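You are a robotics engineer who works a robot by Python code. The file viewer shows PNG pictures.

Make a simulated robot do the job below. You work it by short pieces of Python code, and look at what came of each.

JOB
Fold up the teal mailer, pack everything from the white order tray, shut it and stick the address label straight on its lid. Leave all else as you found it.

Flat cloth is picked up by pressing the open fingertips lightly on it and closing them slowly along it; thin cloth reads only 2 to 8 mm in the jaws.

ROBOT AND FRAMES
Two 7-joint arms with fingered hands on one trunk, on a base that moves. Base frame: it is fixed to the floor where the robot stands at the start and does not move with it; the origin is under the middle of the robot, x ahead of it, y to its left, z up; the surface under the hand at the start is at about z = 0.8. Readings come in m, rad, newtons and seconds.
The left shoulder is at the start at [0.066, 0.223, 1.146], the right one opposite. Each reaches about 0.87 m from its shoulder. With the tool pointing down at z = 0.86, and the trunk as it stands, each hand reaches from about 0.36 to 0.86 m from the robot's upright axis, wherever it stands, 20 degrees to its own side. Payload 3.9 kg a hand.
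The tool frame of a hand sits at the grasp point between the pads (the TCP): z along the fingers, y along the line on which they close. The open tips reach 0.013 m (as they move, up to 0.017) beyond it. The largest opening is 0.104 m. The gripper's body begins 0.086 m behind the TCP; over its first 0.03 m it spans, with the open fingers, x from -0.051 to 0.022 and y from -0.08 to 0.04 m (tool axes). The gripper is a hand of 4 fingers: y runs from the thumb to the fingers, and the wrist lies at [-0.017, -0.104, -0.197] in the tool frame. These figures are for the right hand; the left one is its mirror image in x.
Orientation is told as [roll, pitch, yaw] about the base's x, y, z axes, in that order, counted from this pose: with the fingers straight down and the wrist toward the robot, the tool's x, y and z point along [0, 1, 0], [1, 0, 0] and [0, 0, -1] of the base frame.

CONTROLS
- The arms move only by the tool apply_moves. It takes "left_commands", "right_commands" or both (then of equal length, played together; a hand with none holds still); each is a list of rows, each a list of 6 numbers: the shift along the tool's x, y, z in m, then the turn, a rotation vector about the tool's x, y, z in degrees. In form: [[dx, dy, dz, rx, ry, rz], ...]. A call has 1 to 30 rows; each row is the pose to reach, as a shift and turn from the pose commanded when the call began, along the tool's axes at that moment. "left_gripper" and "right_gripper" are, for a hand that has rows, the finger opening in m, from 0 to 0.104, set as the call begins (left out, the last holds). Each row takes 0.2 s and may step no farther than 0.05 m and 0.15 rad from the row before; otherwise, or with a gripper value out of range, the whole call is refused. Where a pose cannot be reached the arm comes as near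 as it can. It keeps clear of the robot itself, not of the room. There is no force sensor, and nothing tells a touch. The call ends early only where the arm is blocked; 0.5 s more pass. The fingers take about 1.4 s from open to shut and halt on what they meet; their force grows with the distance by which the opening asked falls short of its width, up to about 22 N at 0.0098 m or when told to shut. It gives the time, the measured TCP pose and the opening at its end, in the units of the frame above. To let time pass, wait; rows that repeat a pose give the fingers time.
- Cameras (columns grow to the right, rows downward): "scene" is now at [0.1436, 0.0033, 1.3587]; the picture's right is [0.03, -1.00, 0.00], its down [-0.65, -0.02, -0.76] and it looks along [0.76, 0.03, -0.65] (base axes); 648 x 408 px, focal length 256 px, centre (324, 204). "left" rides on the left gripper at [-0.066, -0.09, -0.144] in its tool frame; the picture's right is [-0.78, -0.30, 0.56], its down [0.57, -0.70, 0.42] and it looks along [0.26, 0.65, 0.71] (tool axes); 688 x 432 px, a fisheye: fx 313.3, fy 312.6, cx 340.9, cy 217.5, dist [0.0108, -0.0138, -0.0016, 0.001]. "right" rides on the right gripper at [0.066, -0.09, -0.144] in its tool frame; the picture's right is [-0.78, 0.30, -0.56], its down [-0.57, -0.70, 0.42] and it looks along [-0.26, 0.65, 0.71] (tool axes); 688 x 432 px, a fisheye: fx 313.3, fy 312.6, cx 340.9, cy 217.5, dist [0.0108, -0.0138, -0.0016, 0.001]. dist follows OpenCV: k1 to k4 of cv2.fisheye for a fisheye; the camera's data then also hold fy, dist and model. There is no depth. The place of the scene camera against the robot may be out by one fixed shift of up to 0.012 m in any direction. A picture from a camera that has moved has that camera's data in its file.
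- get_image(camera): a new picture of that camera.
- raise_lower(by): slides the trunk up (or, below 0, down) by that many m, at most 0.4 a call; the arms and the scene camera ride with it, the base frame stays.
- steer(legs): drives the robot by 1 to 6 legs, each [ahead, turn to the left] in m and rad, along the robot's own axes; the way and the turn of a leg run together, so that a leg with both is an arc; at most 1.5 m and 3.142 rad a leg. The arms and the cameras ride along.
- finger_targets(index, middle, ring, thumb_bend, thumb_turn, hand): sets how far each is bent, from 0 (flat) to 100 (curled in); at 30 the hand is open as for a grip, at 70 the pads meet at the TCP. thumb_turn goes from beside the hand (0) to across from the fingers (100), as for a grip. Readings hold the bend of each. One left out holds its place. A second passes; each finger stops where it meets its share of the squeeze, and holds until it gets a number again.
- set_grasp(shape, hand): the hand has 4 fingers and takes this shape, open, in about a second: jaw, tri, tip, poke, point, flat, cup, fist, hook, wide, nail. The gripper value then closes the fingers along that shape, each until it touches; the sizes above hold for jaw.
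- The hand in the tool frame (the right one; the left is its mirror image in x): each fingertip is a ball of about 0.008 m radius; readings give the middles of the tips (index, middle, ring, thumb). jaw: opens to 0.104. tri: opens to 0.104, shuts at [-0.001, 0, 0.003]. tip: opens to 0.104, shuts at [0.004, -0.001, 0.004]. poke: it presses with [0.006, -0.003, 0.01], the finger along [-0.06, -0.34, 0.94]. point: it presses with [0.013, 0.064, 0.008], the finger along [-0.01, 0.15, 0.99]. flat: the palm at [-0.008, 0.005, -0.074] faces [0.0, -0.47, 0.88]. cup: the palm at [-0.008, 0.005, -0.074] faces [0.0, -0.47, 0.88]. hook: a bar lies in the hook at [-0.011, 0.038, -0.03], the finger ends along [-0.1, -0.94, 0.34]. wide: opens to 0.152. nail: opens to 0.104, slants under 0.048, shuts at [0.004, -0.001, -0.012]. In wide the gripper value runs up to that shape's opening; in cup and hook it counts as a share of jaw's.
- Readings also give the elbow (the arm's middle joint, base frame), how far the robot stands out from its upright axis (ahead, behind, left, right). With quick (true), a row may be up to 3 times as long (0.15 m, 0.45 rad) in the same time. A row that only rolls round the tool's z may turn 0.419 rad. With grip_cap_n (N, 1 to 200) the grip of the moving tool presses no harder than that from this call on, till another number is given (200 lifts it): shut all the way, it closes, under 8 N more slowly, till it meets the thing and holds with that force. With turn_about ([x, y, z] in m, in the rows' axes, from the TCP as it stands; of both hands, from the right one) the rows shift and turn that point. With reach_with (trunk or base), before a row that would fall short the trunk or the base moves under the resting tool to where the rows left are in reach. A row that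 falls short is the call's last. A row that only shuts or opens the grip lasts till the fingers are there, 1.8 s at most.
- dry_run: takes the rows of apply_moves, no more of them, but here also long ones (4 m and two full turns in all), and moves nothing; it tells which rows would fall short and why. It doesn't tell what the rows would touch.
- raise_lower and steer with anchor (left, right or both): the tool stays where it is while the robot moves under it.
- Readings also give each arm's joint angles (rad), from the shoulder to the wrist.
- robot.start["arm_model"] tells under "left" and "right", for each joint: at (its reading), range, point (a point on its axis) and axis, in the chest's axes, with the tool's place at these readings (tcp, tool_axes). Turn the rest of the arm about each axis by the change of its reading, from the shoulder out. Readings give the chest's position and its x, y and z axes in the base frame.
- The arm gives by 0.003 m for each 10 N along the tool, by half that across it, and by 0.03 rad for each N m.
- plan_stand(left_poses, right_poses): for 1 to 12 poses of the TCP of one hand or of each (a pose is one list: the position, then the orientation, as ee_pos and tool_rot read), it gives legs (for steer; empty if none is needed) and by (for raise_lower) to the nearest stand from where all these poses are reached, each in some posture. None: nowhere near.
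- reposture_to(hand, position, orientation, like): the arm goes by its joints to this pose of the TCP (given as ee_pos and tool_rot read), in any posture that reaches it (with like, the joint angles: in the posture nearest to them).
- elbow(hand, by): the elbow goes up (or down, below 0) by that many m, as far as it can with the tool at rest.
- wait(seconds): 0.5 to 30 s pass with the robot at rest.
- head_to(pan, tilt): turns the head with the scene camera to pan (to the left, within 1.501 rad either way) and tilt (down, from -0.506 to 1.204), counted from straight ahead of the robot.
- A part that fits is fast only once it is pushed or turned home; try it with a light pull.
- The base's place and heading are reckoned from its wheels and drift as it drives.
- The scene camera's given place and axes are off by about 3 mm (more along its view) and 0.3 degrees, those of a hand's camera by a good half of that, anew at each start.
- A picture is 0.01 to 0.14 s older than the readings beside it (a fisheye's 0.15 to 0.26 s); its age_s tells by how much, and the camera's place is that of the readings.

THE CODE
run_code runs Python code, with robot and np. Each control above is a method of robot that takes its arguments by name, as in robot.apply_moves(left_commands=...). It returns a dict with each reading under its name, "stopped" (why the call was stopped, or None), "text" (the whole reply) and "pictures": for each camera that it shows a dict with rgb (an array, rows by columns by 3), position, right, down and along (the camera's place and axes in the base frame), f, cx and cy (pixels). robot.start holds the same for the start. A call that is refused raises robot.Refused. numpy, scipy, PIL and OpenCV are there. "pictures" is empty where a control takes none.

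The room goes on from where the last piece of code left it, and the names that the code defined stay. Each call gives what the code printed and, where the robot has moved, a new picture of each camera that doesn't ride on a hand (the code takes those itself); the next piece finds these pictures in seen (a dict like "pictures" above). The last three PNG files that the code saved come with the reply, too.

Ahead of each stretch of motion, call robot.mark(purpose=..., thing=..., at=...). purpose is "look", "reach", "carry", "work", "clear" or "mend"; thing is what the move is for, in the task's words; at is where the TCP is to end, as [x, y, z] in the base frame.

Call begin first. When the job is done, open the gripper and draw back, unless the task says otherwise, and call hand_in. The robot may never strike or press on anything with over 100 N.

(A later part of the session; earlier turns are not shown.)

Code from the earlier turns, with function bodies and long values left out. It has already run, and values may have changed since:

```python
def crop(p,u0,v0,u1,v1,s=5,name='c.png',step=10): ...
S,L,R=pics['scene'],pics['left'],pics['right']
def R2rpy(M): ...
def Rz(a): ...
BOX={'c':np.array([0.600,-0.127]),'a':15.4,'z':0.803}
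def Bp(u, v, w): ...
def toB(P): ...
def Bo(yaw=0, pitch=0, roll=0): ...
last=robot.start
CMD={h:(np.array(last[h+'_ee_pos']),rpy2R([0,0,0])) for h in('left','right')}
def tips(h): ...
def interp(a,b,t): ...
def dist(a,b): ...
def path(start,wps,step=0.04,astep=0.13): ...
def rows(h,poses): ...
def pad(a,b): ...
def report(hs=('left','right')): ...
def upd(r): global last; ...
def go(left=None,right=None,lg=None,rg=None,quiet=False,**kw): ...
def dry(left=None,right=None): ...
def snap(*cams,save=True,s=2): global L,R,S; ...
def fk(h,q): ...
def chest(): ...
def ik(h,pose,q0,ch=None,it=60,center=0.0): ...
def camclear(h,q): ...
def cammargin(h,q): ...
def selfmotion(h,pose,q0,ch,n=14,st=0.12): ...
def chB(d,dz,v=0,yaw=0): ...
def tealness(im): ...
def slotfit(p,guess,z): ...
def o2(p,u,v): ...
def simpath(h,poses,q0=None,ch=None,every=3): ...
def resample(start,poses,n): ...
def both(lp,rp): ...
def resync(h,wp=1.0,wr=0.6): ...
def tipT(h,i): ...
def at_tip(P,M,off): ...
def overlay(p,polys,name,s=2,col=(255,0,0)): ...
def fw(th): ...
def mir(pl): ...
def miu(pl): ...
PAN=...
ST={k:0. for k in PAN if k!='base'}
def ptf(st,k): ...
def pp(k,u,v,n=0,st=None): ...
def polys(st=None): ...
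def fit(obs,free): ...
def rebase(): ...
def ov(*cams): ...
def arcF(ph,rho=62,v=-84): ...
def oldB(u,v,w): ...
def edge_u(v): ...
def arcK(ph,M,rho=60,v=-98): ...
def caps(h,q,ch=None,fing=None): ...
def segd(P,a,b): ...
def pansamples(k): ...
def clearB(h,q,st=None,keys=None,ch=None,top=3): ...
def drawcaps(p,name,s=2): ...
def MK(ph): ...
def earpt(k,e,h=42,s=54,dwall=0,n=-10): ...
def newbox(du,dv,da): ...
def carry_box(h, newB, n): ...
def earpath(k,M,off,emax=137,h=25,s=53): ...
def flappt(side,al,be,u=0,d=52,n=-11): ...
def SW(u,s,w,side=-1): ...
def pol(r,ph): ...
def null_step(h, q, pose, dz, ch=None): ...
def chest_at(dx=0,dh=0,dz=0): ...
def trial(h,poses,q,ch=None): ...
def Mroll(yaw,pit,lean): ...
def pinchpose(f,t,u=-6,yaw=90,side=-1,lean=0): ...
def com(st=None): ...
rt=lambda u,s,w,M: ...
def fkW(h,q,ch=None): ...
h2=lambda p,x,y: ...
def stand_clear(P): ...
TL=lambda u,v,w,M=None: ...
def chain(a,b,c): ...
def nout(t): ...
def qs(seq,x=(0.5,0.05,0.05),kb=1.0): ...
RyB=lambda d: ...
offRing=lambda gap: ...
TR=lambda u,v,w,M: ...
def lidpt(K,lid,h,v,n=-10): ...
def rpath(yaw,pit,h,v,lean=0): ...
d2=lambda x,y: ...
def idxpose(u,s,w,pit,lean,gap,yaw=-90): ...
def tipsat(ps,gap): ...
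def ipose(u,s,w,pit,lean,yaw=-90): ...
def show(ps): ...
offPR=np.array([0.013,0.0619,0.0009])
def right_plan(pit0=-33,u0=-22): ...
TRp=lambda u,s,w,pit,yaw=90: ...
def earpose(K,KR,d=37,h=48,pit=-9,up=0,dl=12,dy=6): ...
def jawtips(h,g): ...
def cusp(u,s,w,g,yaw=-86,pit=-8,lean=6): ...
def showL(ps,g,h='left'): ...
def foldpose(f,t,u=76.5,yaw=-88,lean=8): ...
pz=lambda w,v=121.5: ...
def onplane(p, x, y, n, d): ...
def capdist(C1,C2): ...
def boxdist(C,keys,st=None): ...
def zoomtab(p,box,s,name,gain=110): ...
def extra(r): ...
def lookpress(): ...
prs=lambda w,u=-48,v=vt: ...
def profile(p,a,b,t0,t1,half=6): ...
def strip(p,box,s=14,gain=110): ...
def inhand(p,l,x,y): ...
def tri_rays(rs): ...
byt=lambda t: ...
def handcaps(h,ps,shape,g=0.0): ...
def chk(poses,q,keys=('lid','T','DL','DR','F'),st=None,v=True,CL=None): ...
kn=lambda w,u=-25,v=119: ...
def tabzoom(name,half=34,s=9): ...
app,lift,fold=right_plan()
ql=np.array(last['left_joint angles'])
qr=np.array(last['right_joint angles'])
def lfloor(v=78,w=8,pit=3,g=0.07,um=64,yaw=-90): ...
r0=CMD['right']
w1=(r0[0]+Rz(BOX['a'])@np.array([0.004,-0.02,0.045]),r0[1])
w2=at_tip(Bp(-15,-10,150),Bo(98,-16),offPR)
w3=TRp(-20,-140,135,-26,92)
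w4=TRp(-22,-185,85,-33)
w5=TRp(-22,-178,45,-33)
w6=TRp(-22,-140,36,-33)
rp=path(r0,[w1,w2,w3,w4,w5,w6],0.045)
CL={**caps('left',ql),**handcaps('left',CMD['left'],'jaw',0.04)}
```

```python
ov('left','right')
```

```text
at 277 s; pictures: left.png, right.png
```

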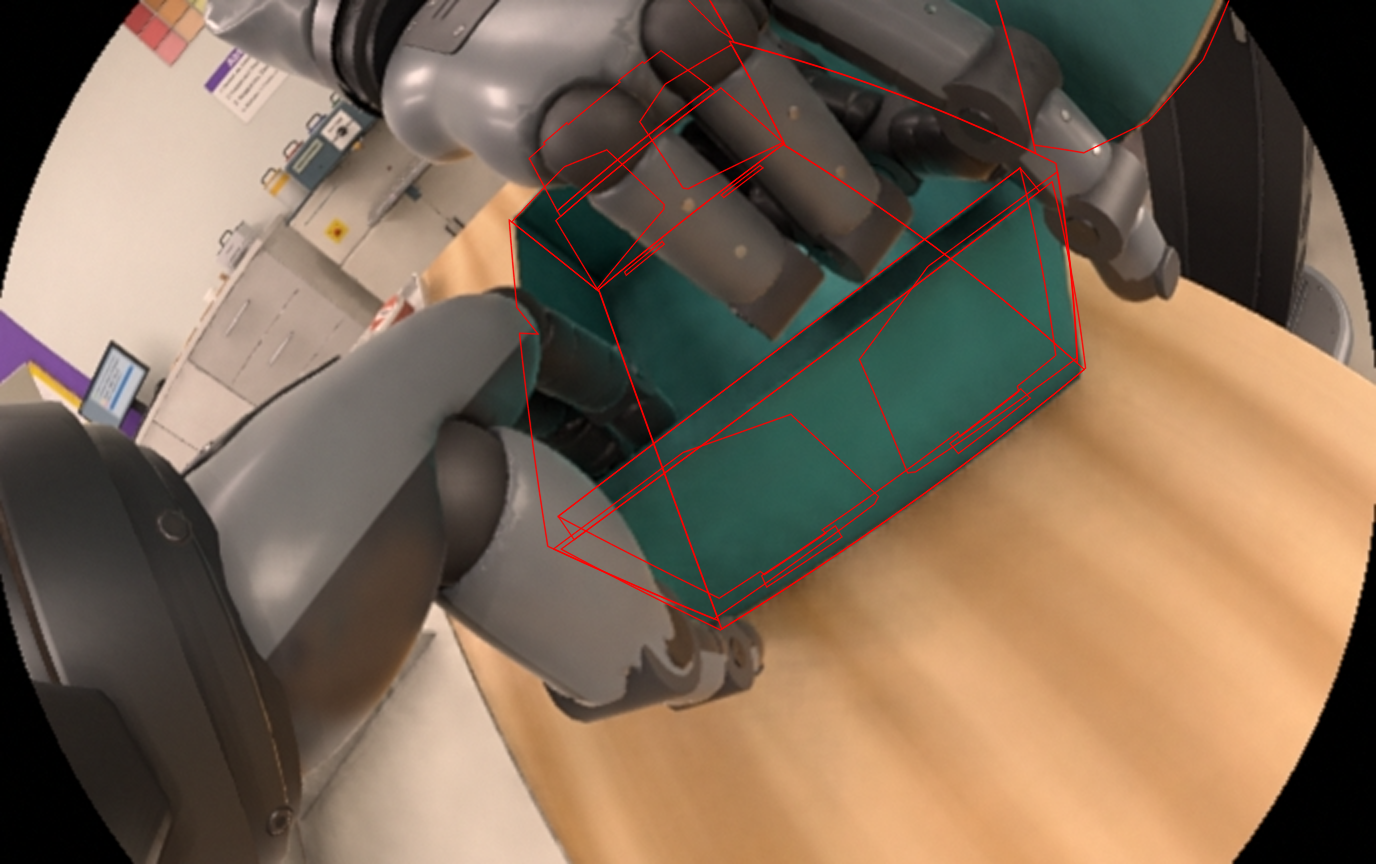

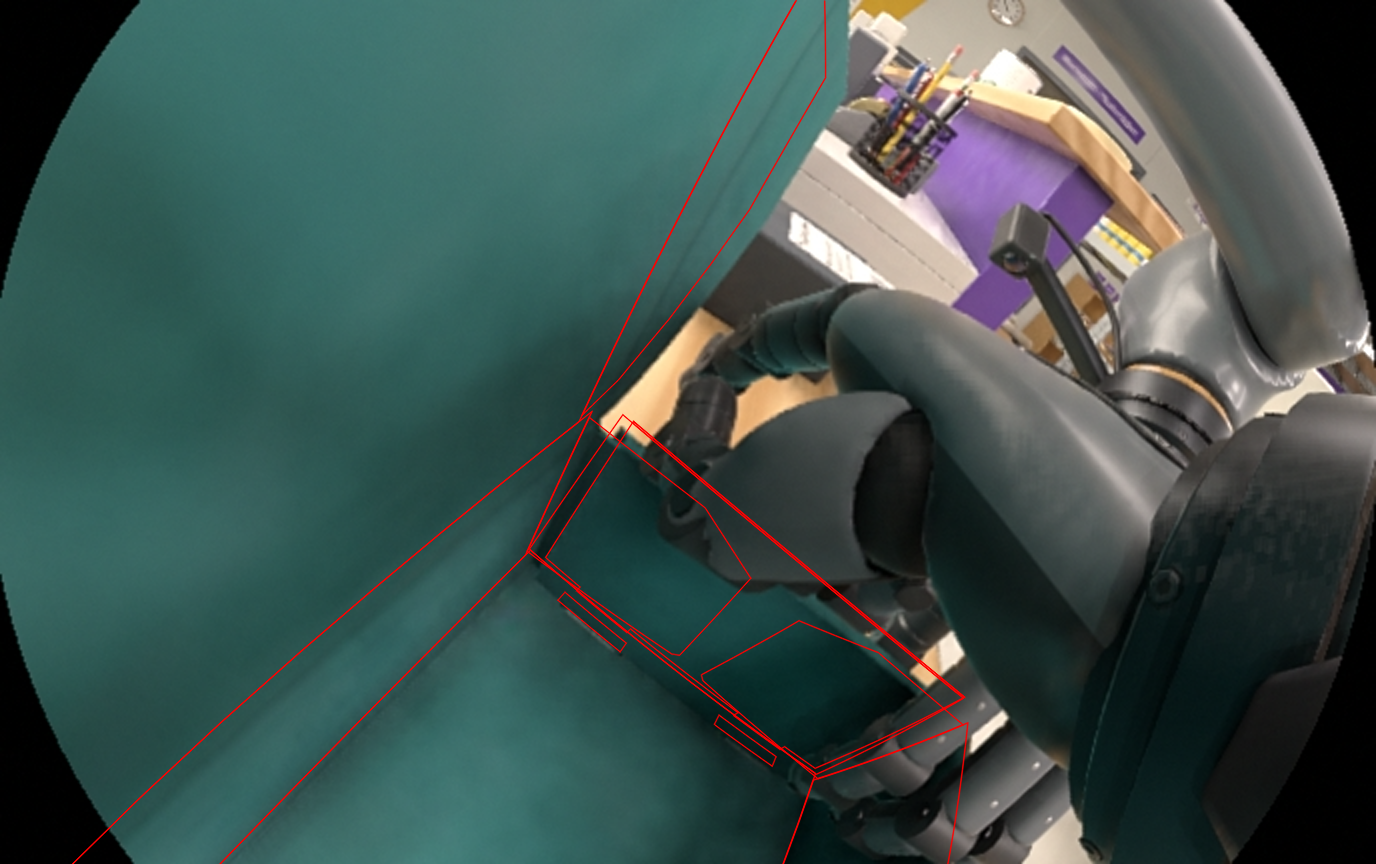

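```python
lA=lfloor(w=12,pit=1,um=66.5,yaw=-91); lB=lfloor(w=3,pit=1,um=66.5,yaw=-91)
rp=path(r0,[w1,w2,w3,w4,w5],0.048)
lp=path(CMD['left'],[lA],0.007,0.03)+path(lA,[lB],0.003)
print(len(rp),len(lp))
robot.mark(purpose='reach',thing='right side flap of the teal mailer',at=w5[0].round(3).tolist())
r=go(left=lp,right=rp,lg=0.07)
snap('scene','left','right',save=False); ov('scene','left','right')
```

```text
15 8
left tcpB [ 56.7 121.6  12.6] errB [0.4 0.5 4.9] aerr [-0.5 -0.2 -0.3] gap 0.0692 jaw bend [43.0, 43.0, 43.0, 43.0, 99.0]
   tipsB [[44.8, 79.3, 8.7], [67.1, 78.7, 8.4], [88.4, 77.7, 11.3], [56.9, 165.5, 10.2]] q [1.019, 0.541, -1.283, 1.049, 1.951, -1.059, -1.484]
right tcpB [  -8.6 -354.2   14.2] errB [0.4 0.7 2.2] aerr [-0.1 -0.1  0. ] gap 0.0961 point bend [30.0, 100.0, 100.0, 100.0, 88.0]
   tipsB [[-21.8, -301.4, 48.7], [2.0, -389.7, 57.7], [20.7, -395.3, 61.6], [-27.2, -342.7, 52.5]] q [0.4, 1.374, -1.6, 1.299, 0.274, 1.194, 0.389]
at 280 s; pictures: scene, scene.png, left.png, right.png
```

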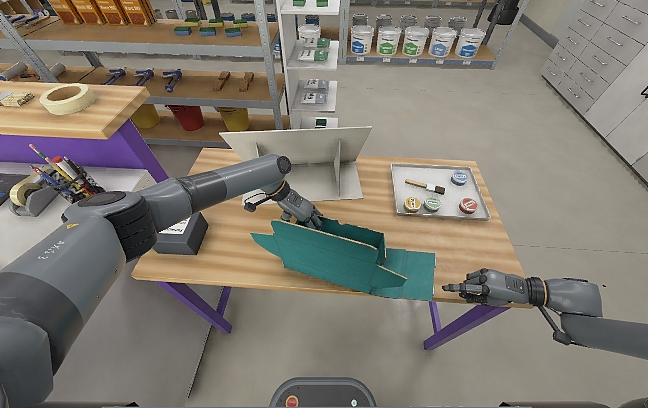

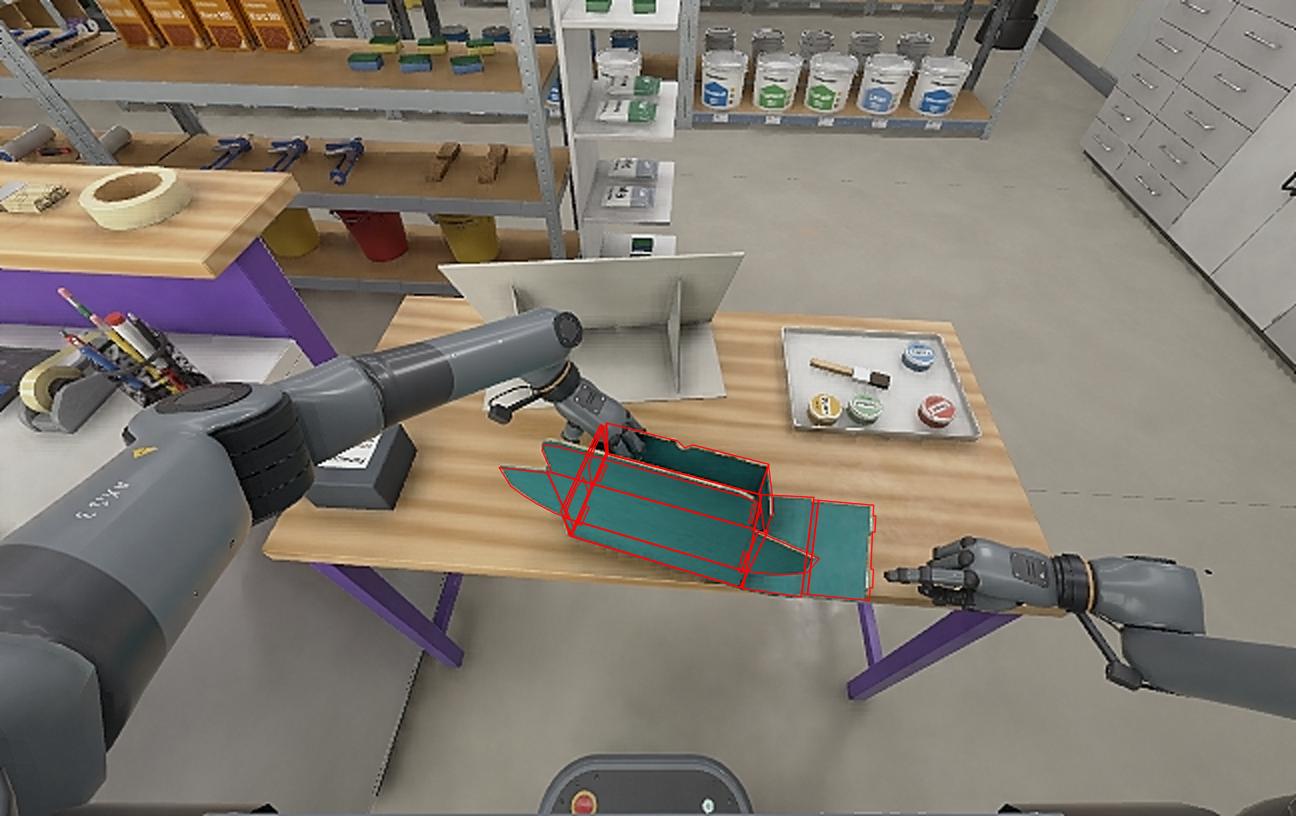

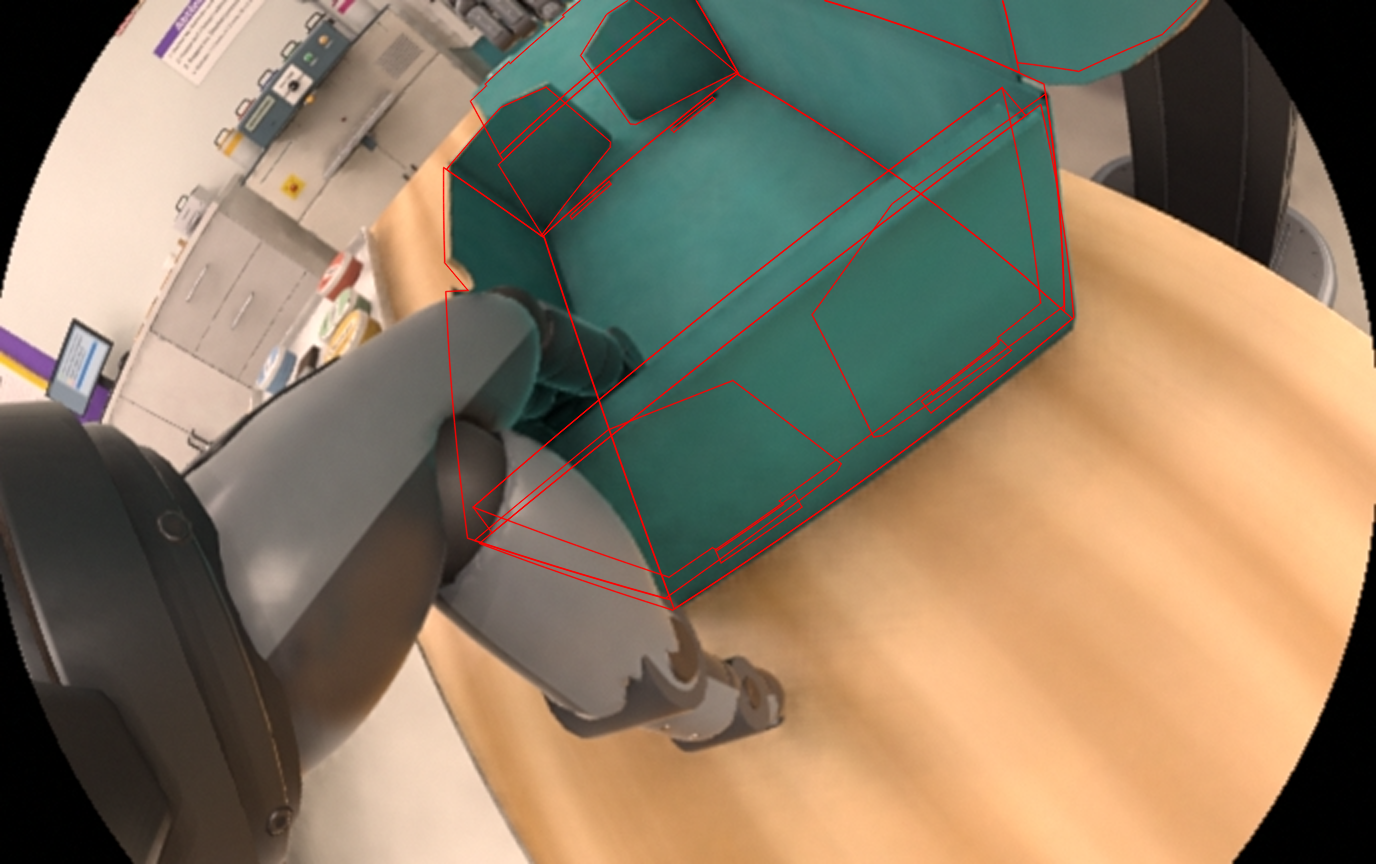

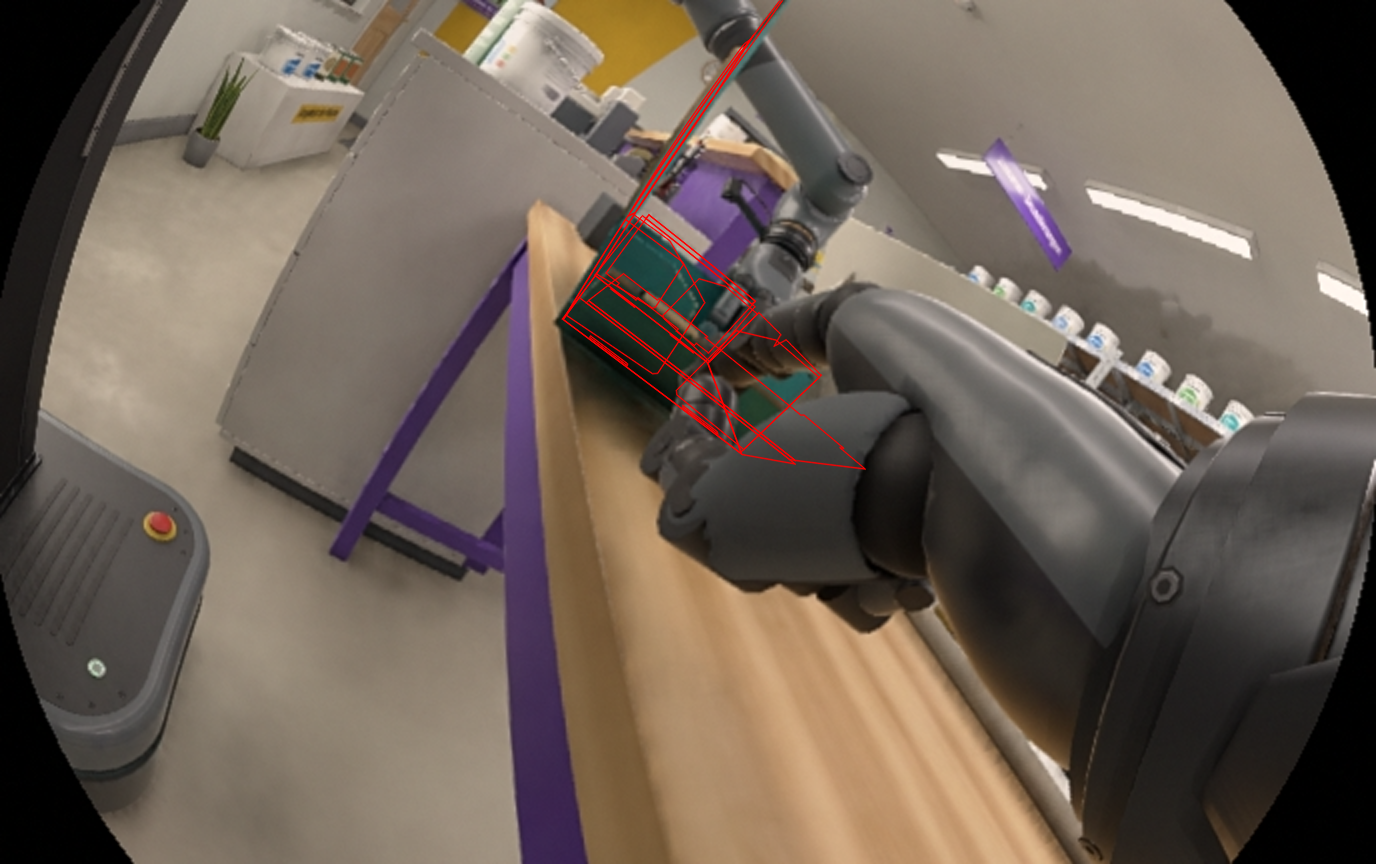

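```python
TRAYPIC=S
Lp=[TRp(-22,-135,38,-33)]+[TRp(-22,*pol(138 if ph<50 else 135,ph),-33) for ph in (30,45,60,76)]
rp=path(CMD['right'],Lp,0.022)
qr=np.array(last['right_joint angles']); o,q=trial('right',rp,qr); print(o.round(2).T)
robot.mark(purpose='work',thing='right side flap of the teal mailer',at=rp[-1][0].round(3).tolist())
r=go(right=rp+[rp[-1]])
snap('scene','left','right',save=True)
```

```text
[[1.87 1.87 2.09 2.34 2.64 2.99 3.3  3.66 3.99 4.36]
 [0.   0.   0.   0.   0.   0.   0.   0.   0.   0.  ]
 [0.87 0.92 0.96 0.99 0.93 0.86 0.81 0.76 0.72 0.68]
 [1.33 1.36 1.44 1.51 1.58 1.65 1.7  1.75 1.8  1.84]]
right tcpB [  -9.7 -209.3   97.5] errB [-0.7  0.2 -0.5] aerr [ 0.3 -0.1 -0.1] gap 0.0961 point bend [30.0, 100.0, 100.0, 100.0, 88.0]
   tipsB [[-22.3, -156.7, 132.7], [1.0, -245.1, 140.8], [19.7, -250.8, 144.6], [-28.2, -198.1, 136.0]] q [0.489, 1.511, -1.468, 1.833, 0.246, 0.757, 0.517]
at 284 s; pictures: scene, scene.png, left.png, right.png
```

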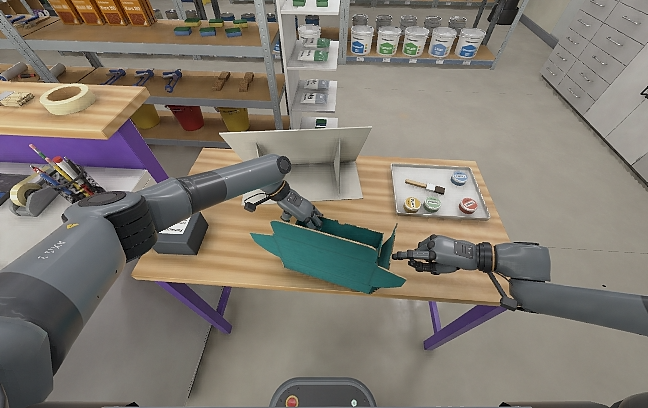

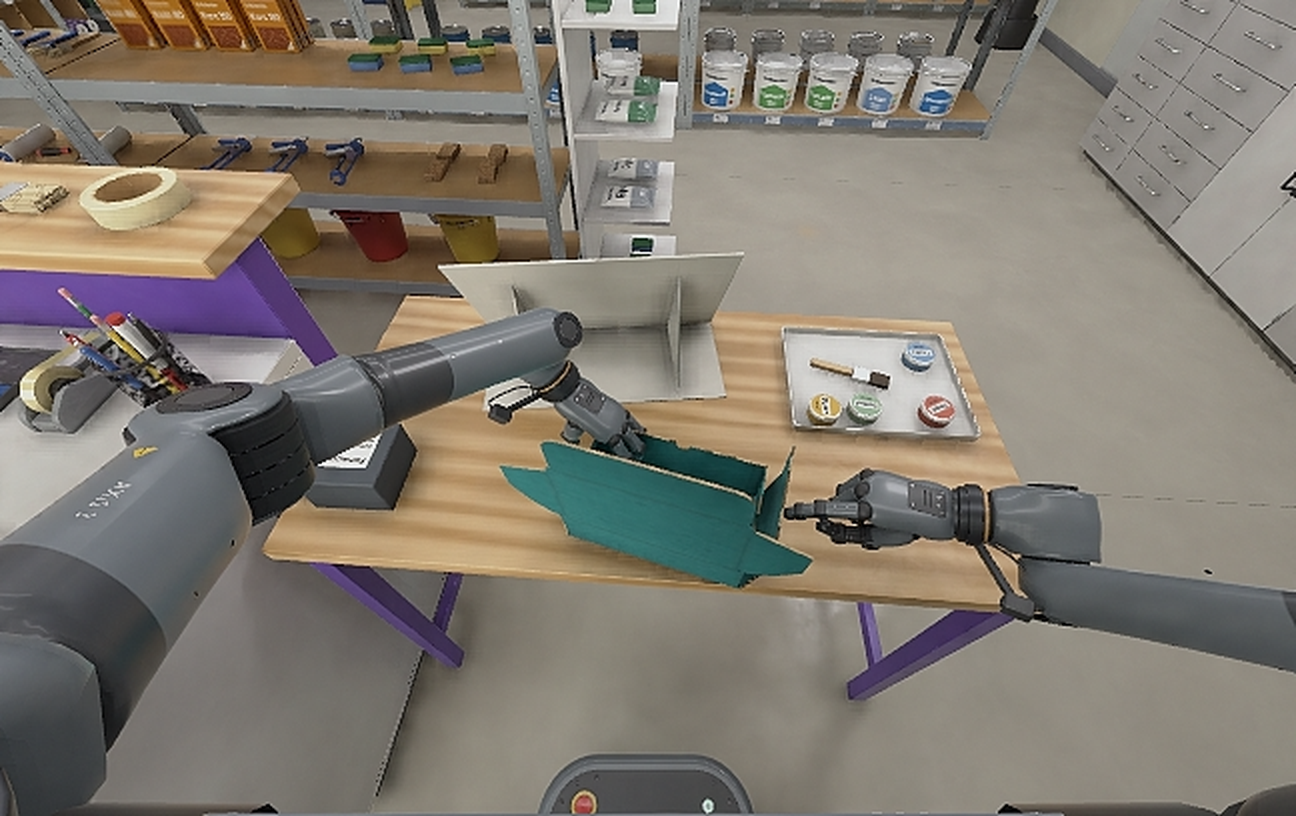

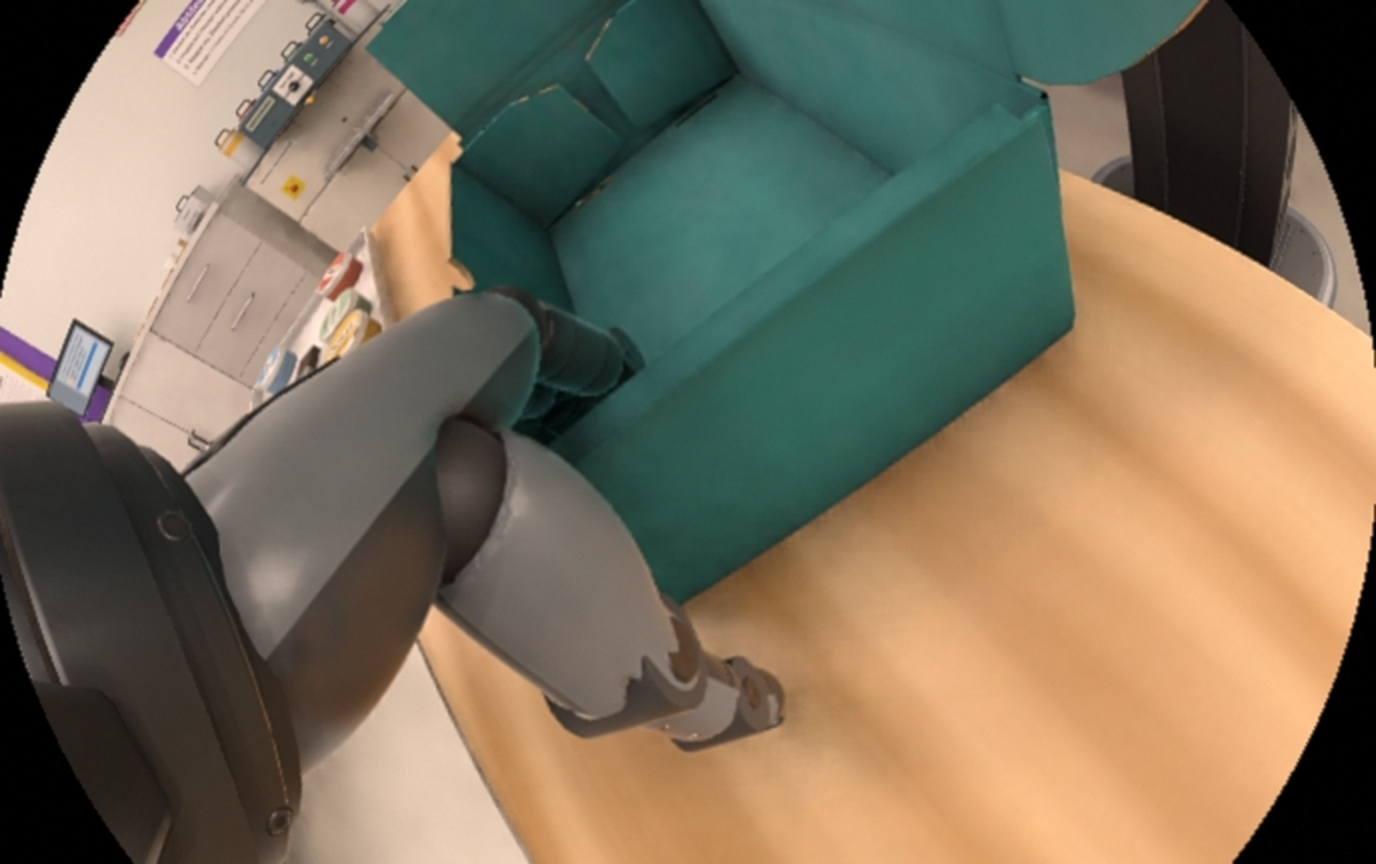

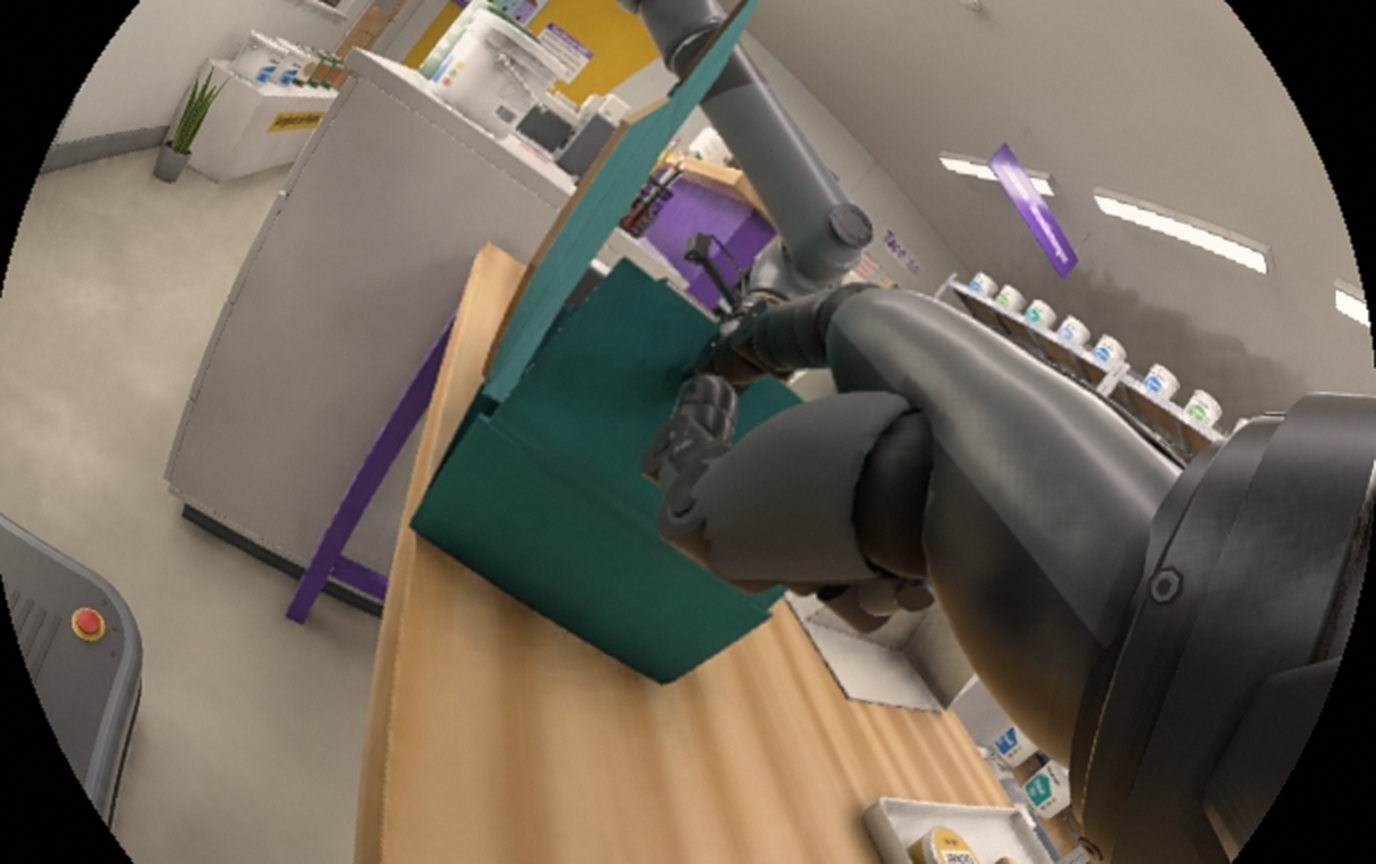

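```python
FOLD=[((8,134),(-74,70)),((43,120),(-44,69)),((50,98),(-20,66)),((49,83),(-15,55)),((49,65),(-13,49)),((45,49),(-9,46)),((27,37),(-8.5,35)),((16,30),(-8.5,28))]
for f,t in FOLD:
    ps,g,pit=pinchpose(f,t,u=-6); print(f,t,round(g,3),round(pit,1),toB(ps[0]).round(0))
ps=[pinchpose(f,t,u=-6)[0] for f,t in FOLD]
qr=np.array(last['right_joint angles']); q=qr
for p_,(f,t) in zip(ps,FOLD):
    o,q=trial('right',[p_],q); g=pinchpose(f,t)[1]
    C={**caps('right',q),**handcaps('right',p_,'jaw',g)}
    print(o.round(2),boxdist(C,('lid','DR','T','F')))
robot.mark(purpose='work',thing='right side wall of the teal mailer',at=ps[1][0].round(3).tolist())
r=upd(robot.set_grasp(shape='jaw',hand='right'))
rp=path(CMD['right'],ps[:2],0.016)
r=go(right=rp+[rp[-1]],rg=0.086)
snap('scene','left','right',save=True)
```

```text
(8, 134) (-74, 70) 0.088 -38.0 [  -6. -159.  104.]
(43, 120) (-44, 69) 0.085 -30.4 [  -6. -127.   97.]
(50, 98) (-20, 66) 0.061 -24.6 [  -6. -111.   85.]
(49, 83) (-15, 55) 0.054 -23.6 [  -6. -109.   72.]
(49, 65) (-13, 49) 0.048 -14.5 [  -6. -107.   60.]
(45, 49) (-9, 46) 0.038 -3.2 [  -6. -107.   50.]
(27, 37) (-8.5, 35) 0.02 -3.2 [  -6. -115.   39.]
(16, 30) (-8.5, 28) 0.009 -4.7 [  -6. -121.   32.]
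[[3.98 0.   0.68 1.83]] (61, 'palmI', 'DR')
[[7.05 0.   0.62 1.89]] (60, 'palmI', 'DR')
[[10.46  0.    0.62  1.9 ]] (56, 'dR', 'F')
[[10.28  0.    0.65  1.87]] (52, 'dR', 'F')
[[17.61  0.    0.63  1.88]] (41, 'cam', 'DR')
[[29.17  0.    0.49  1.89]] (17, 'cam', 'DR')
[[27.68  0.    0.52  1.86]] (24, 'cam', 'DR')
[[25.47  0.    0.58  1.84]] (32, 'cam', 'DR')
right tcpB [  -6.2 -126.1   97.4] errB [-0.2  0.4  0.3] aerr [ 0.4 -0.3 -0. ] gap 0.0874 jaw bend [37.0, 37.0, 37.0, 37.0, 98.0]
   tipsB [[-17.2, -81.8, 120.1], [4.7, -80.1, 120.4], [27.9, -81.7, 123.6], [-6.1, -168.7, 69.4]] q [0.607, 1.389, -1.497, 1.915, 0.255, 0.504, 0.56]
at 287 s; pictures: scene, scene.png, left.png, right.png
```

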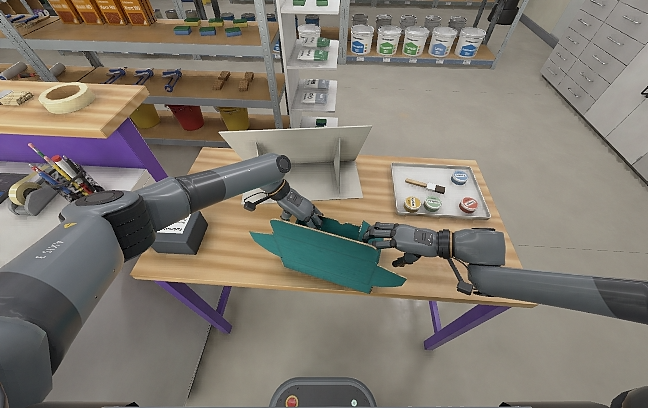

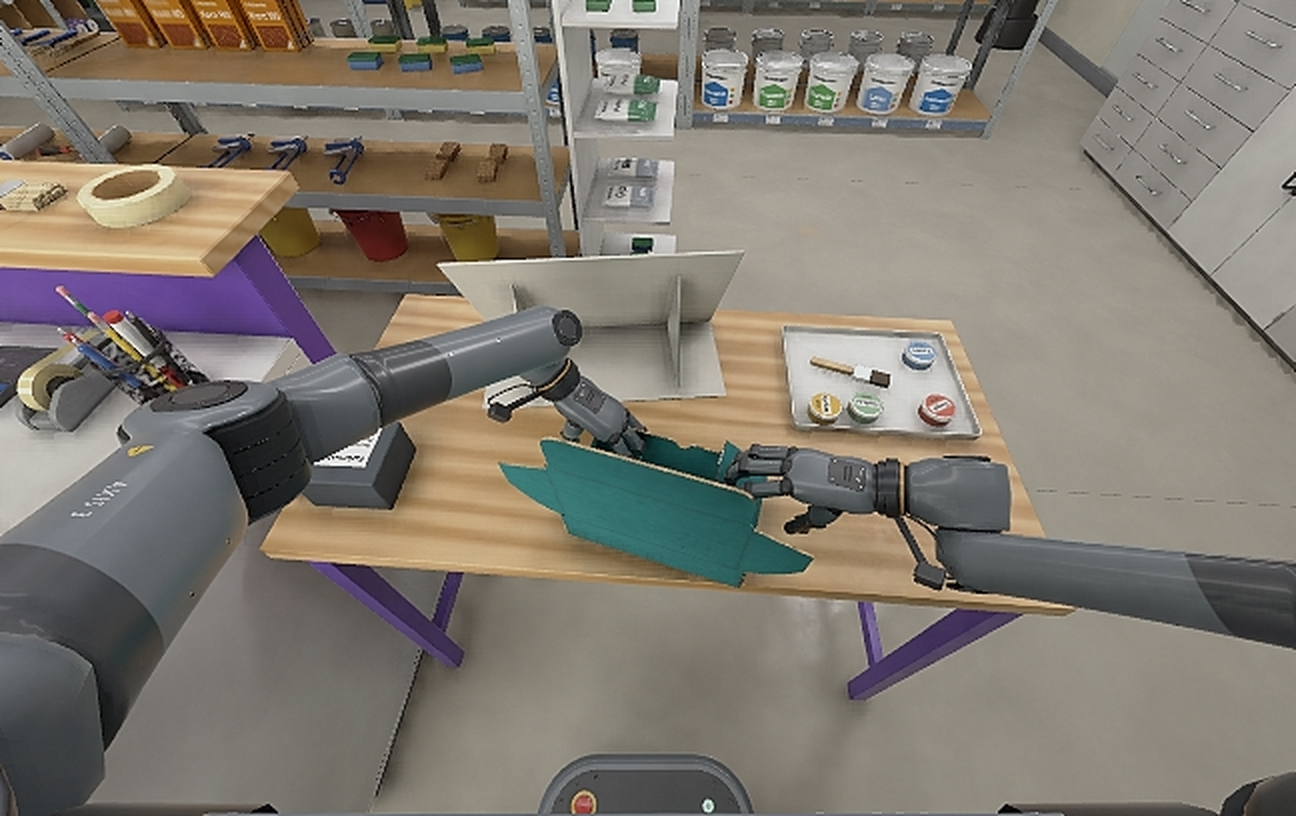

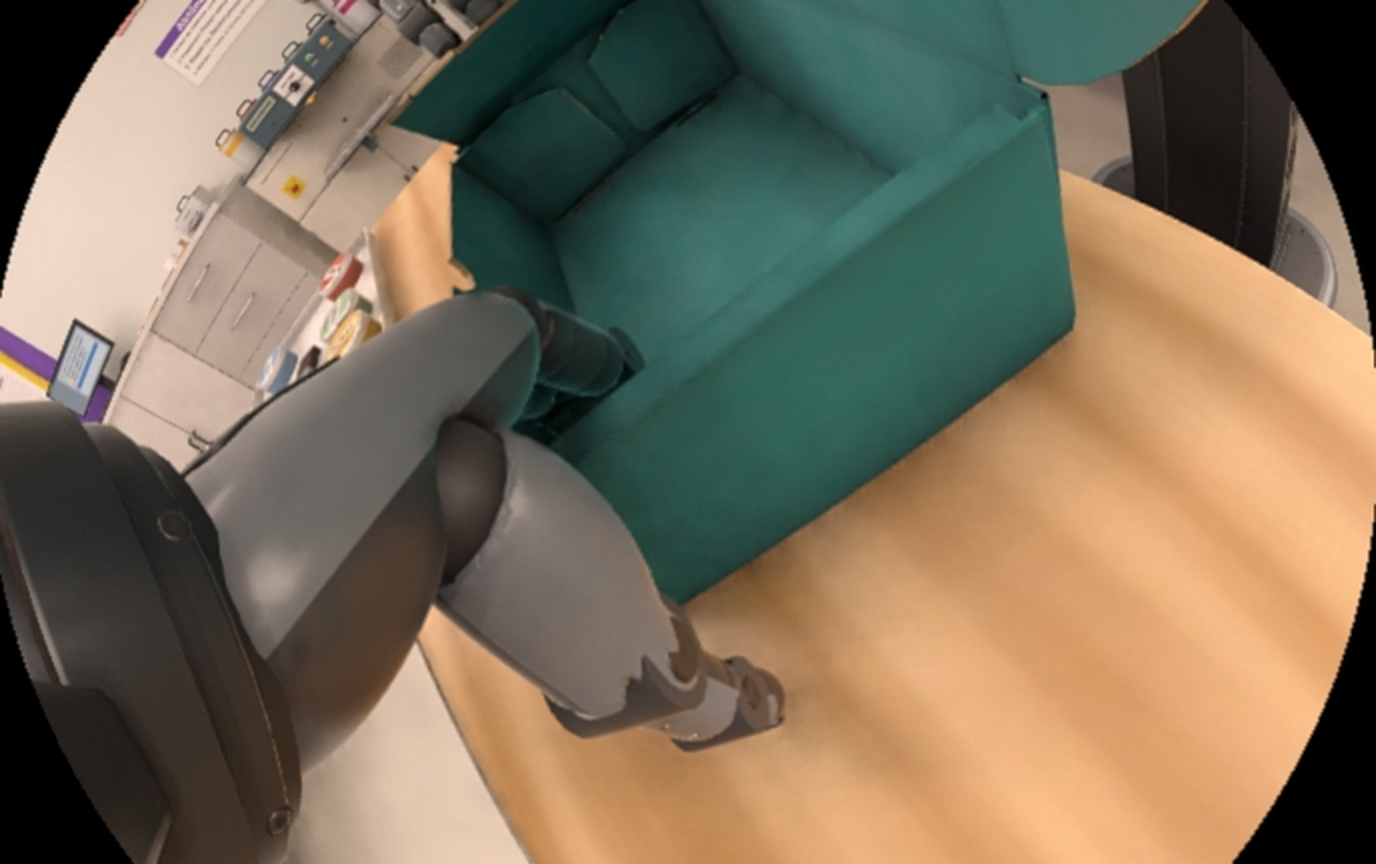

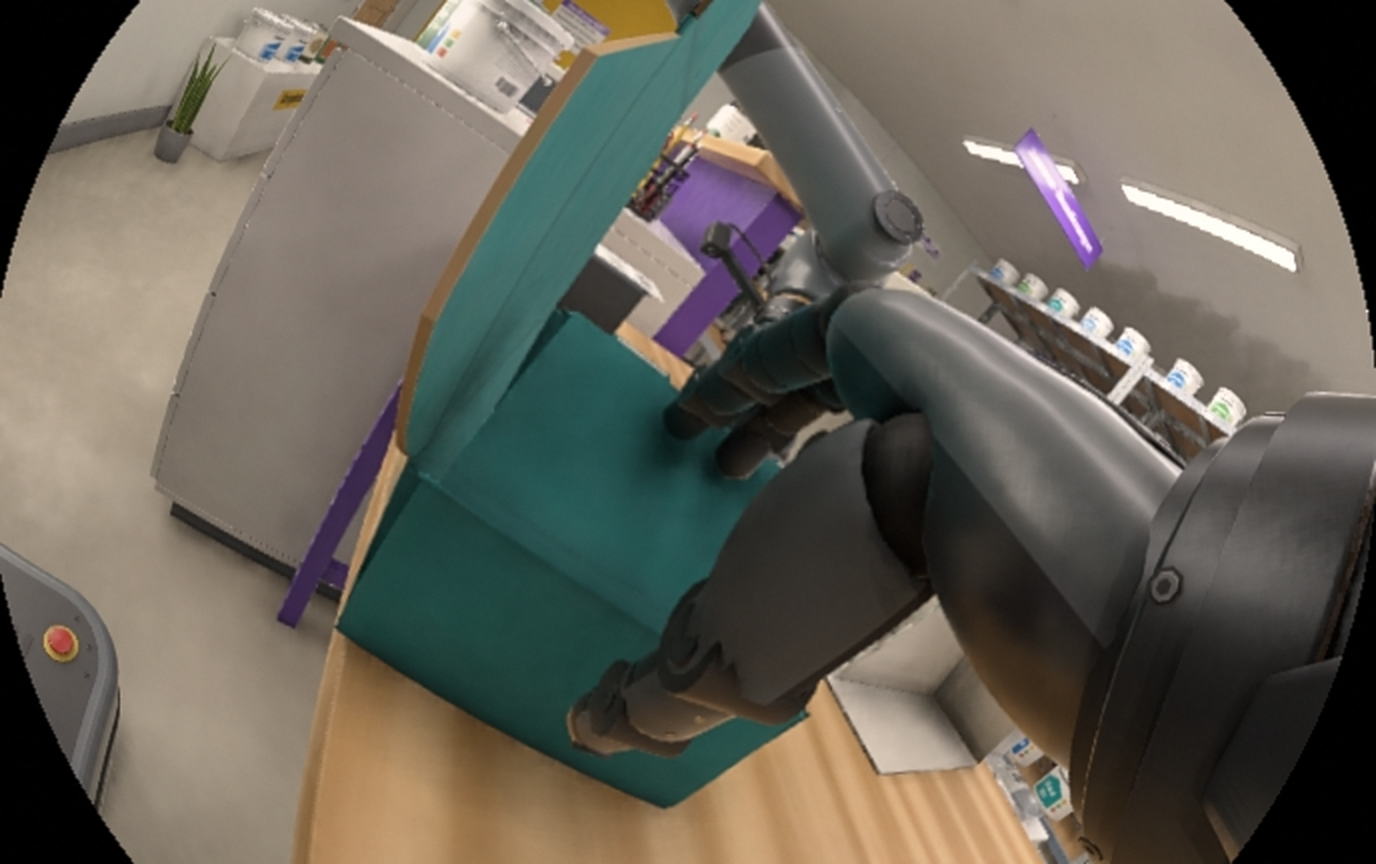

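```python
robot.mark(purpose='work',thing='right side wall of the teal mailer',at=ps[3][0].round(3).tolist())
rp=path(CMD['right'],ps[2:4],0.009)
r=go(right=rp+[rp[-1]],rg=0.052)
snap('scene','left','right',save=False)
crop(L,180,0,400,140,6,'lz.png')
ST.update(AR=88,BR=55,CR=55,KR=89,FR=89)
ov('left','right')
```

```text
right tcpB [  -5.7 -107.5   70.7] errB [ 0.3  1.2 -1. ] aerr [ 0.3 -0.   0.1] gap 0.0522 jaw bend [50.0, 49.0, 50.0, 50.0, 100.0]
   tipsB [[-15.7, -75.8, 80.3], [5.3, -74.2, 81.7], [26.1, -76.4, 84.6], [-5.8, -137.4, 54.8]] q [0.702, 1.311, -1.58, 1.883, 0.185, 0.363, 0.653]
at 288 s; pictures: scene, lz.png, left.png, right.png
```

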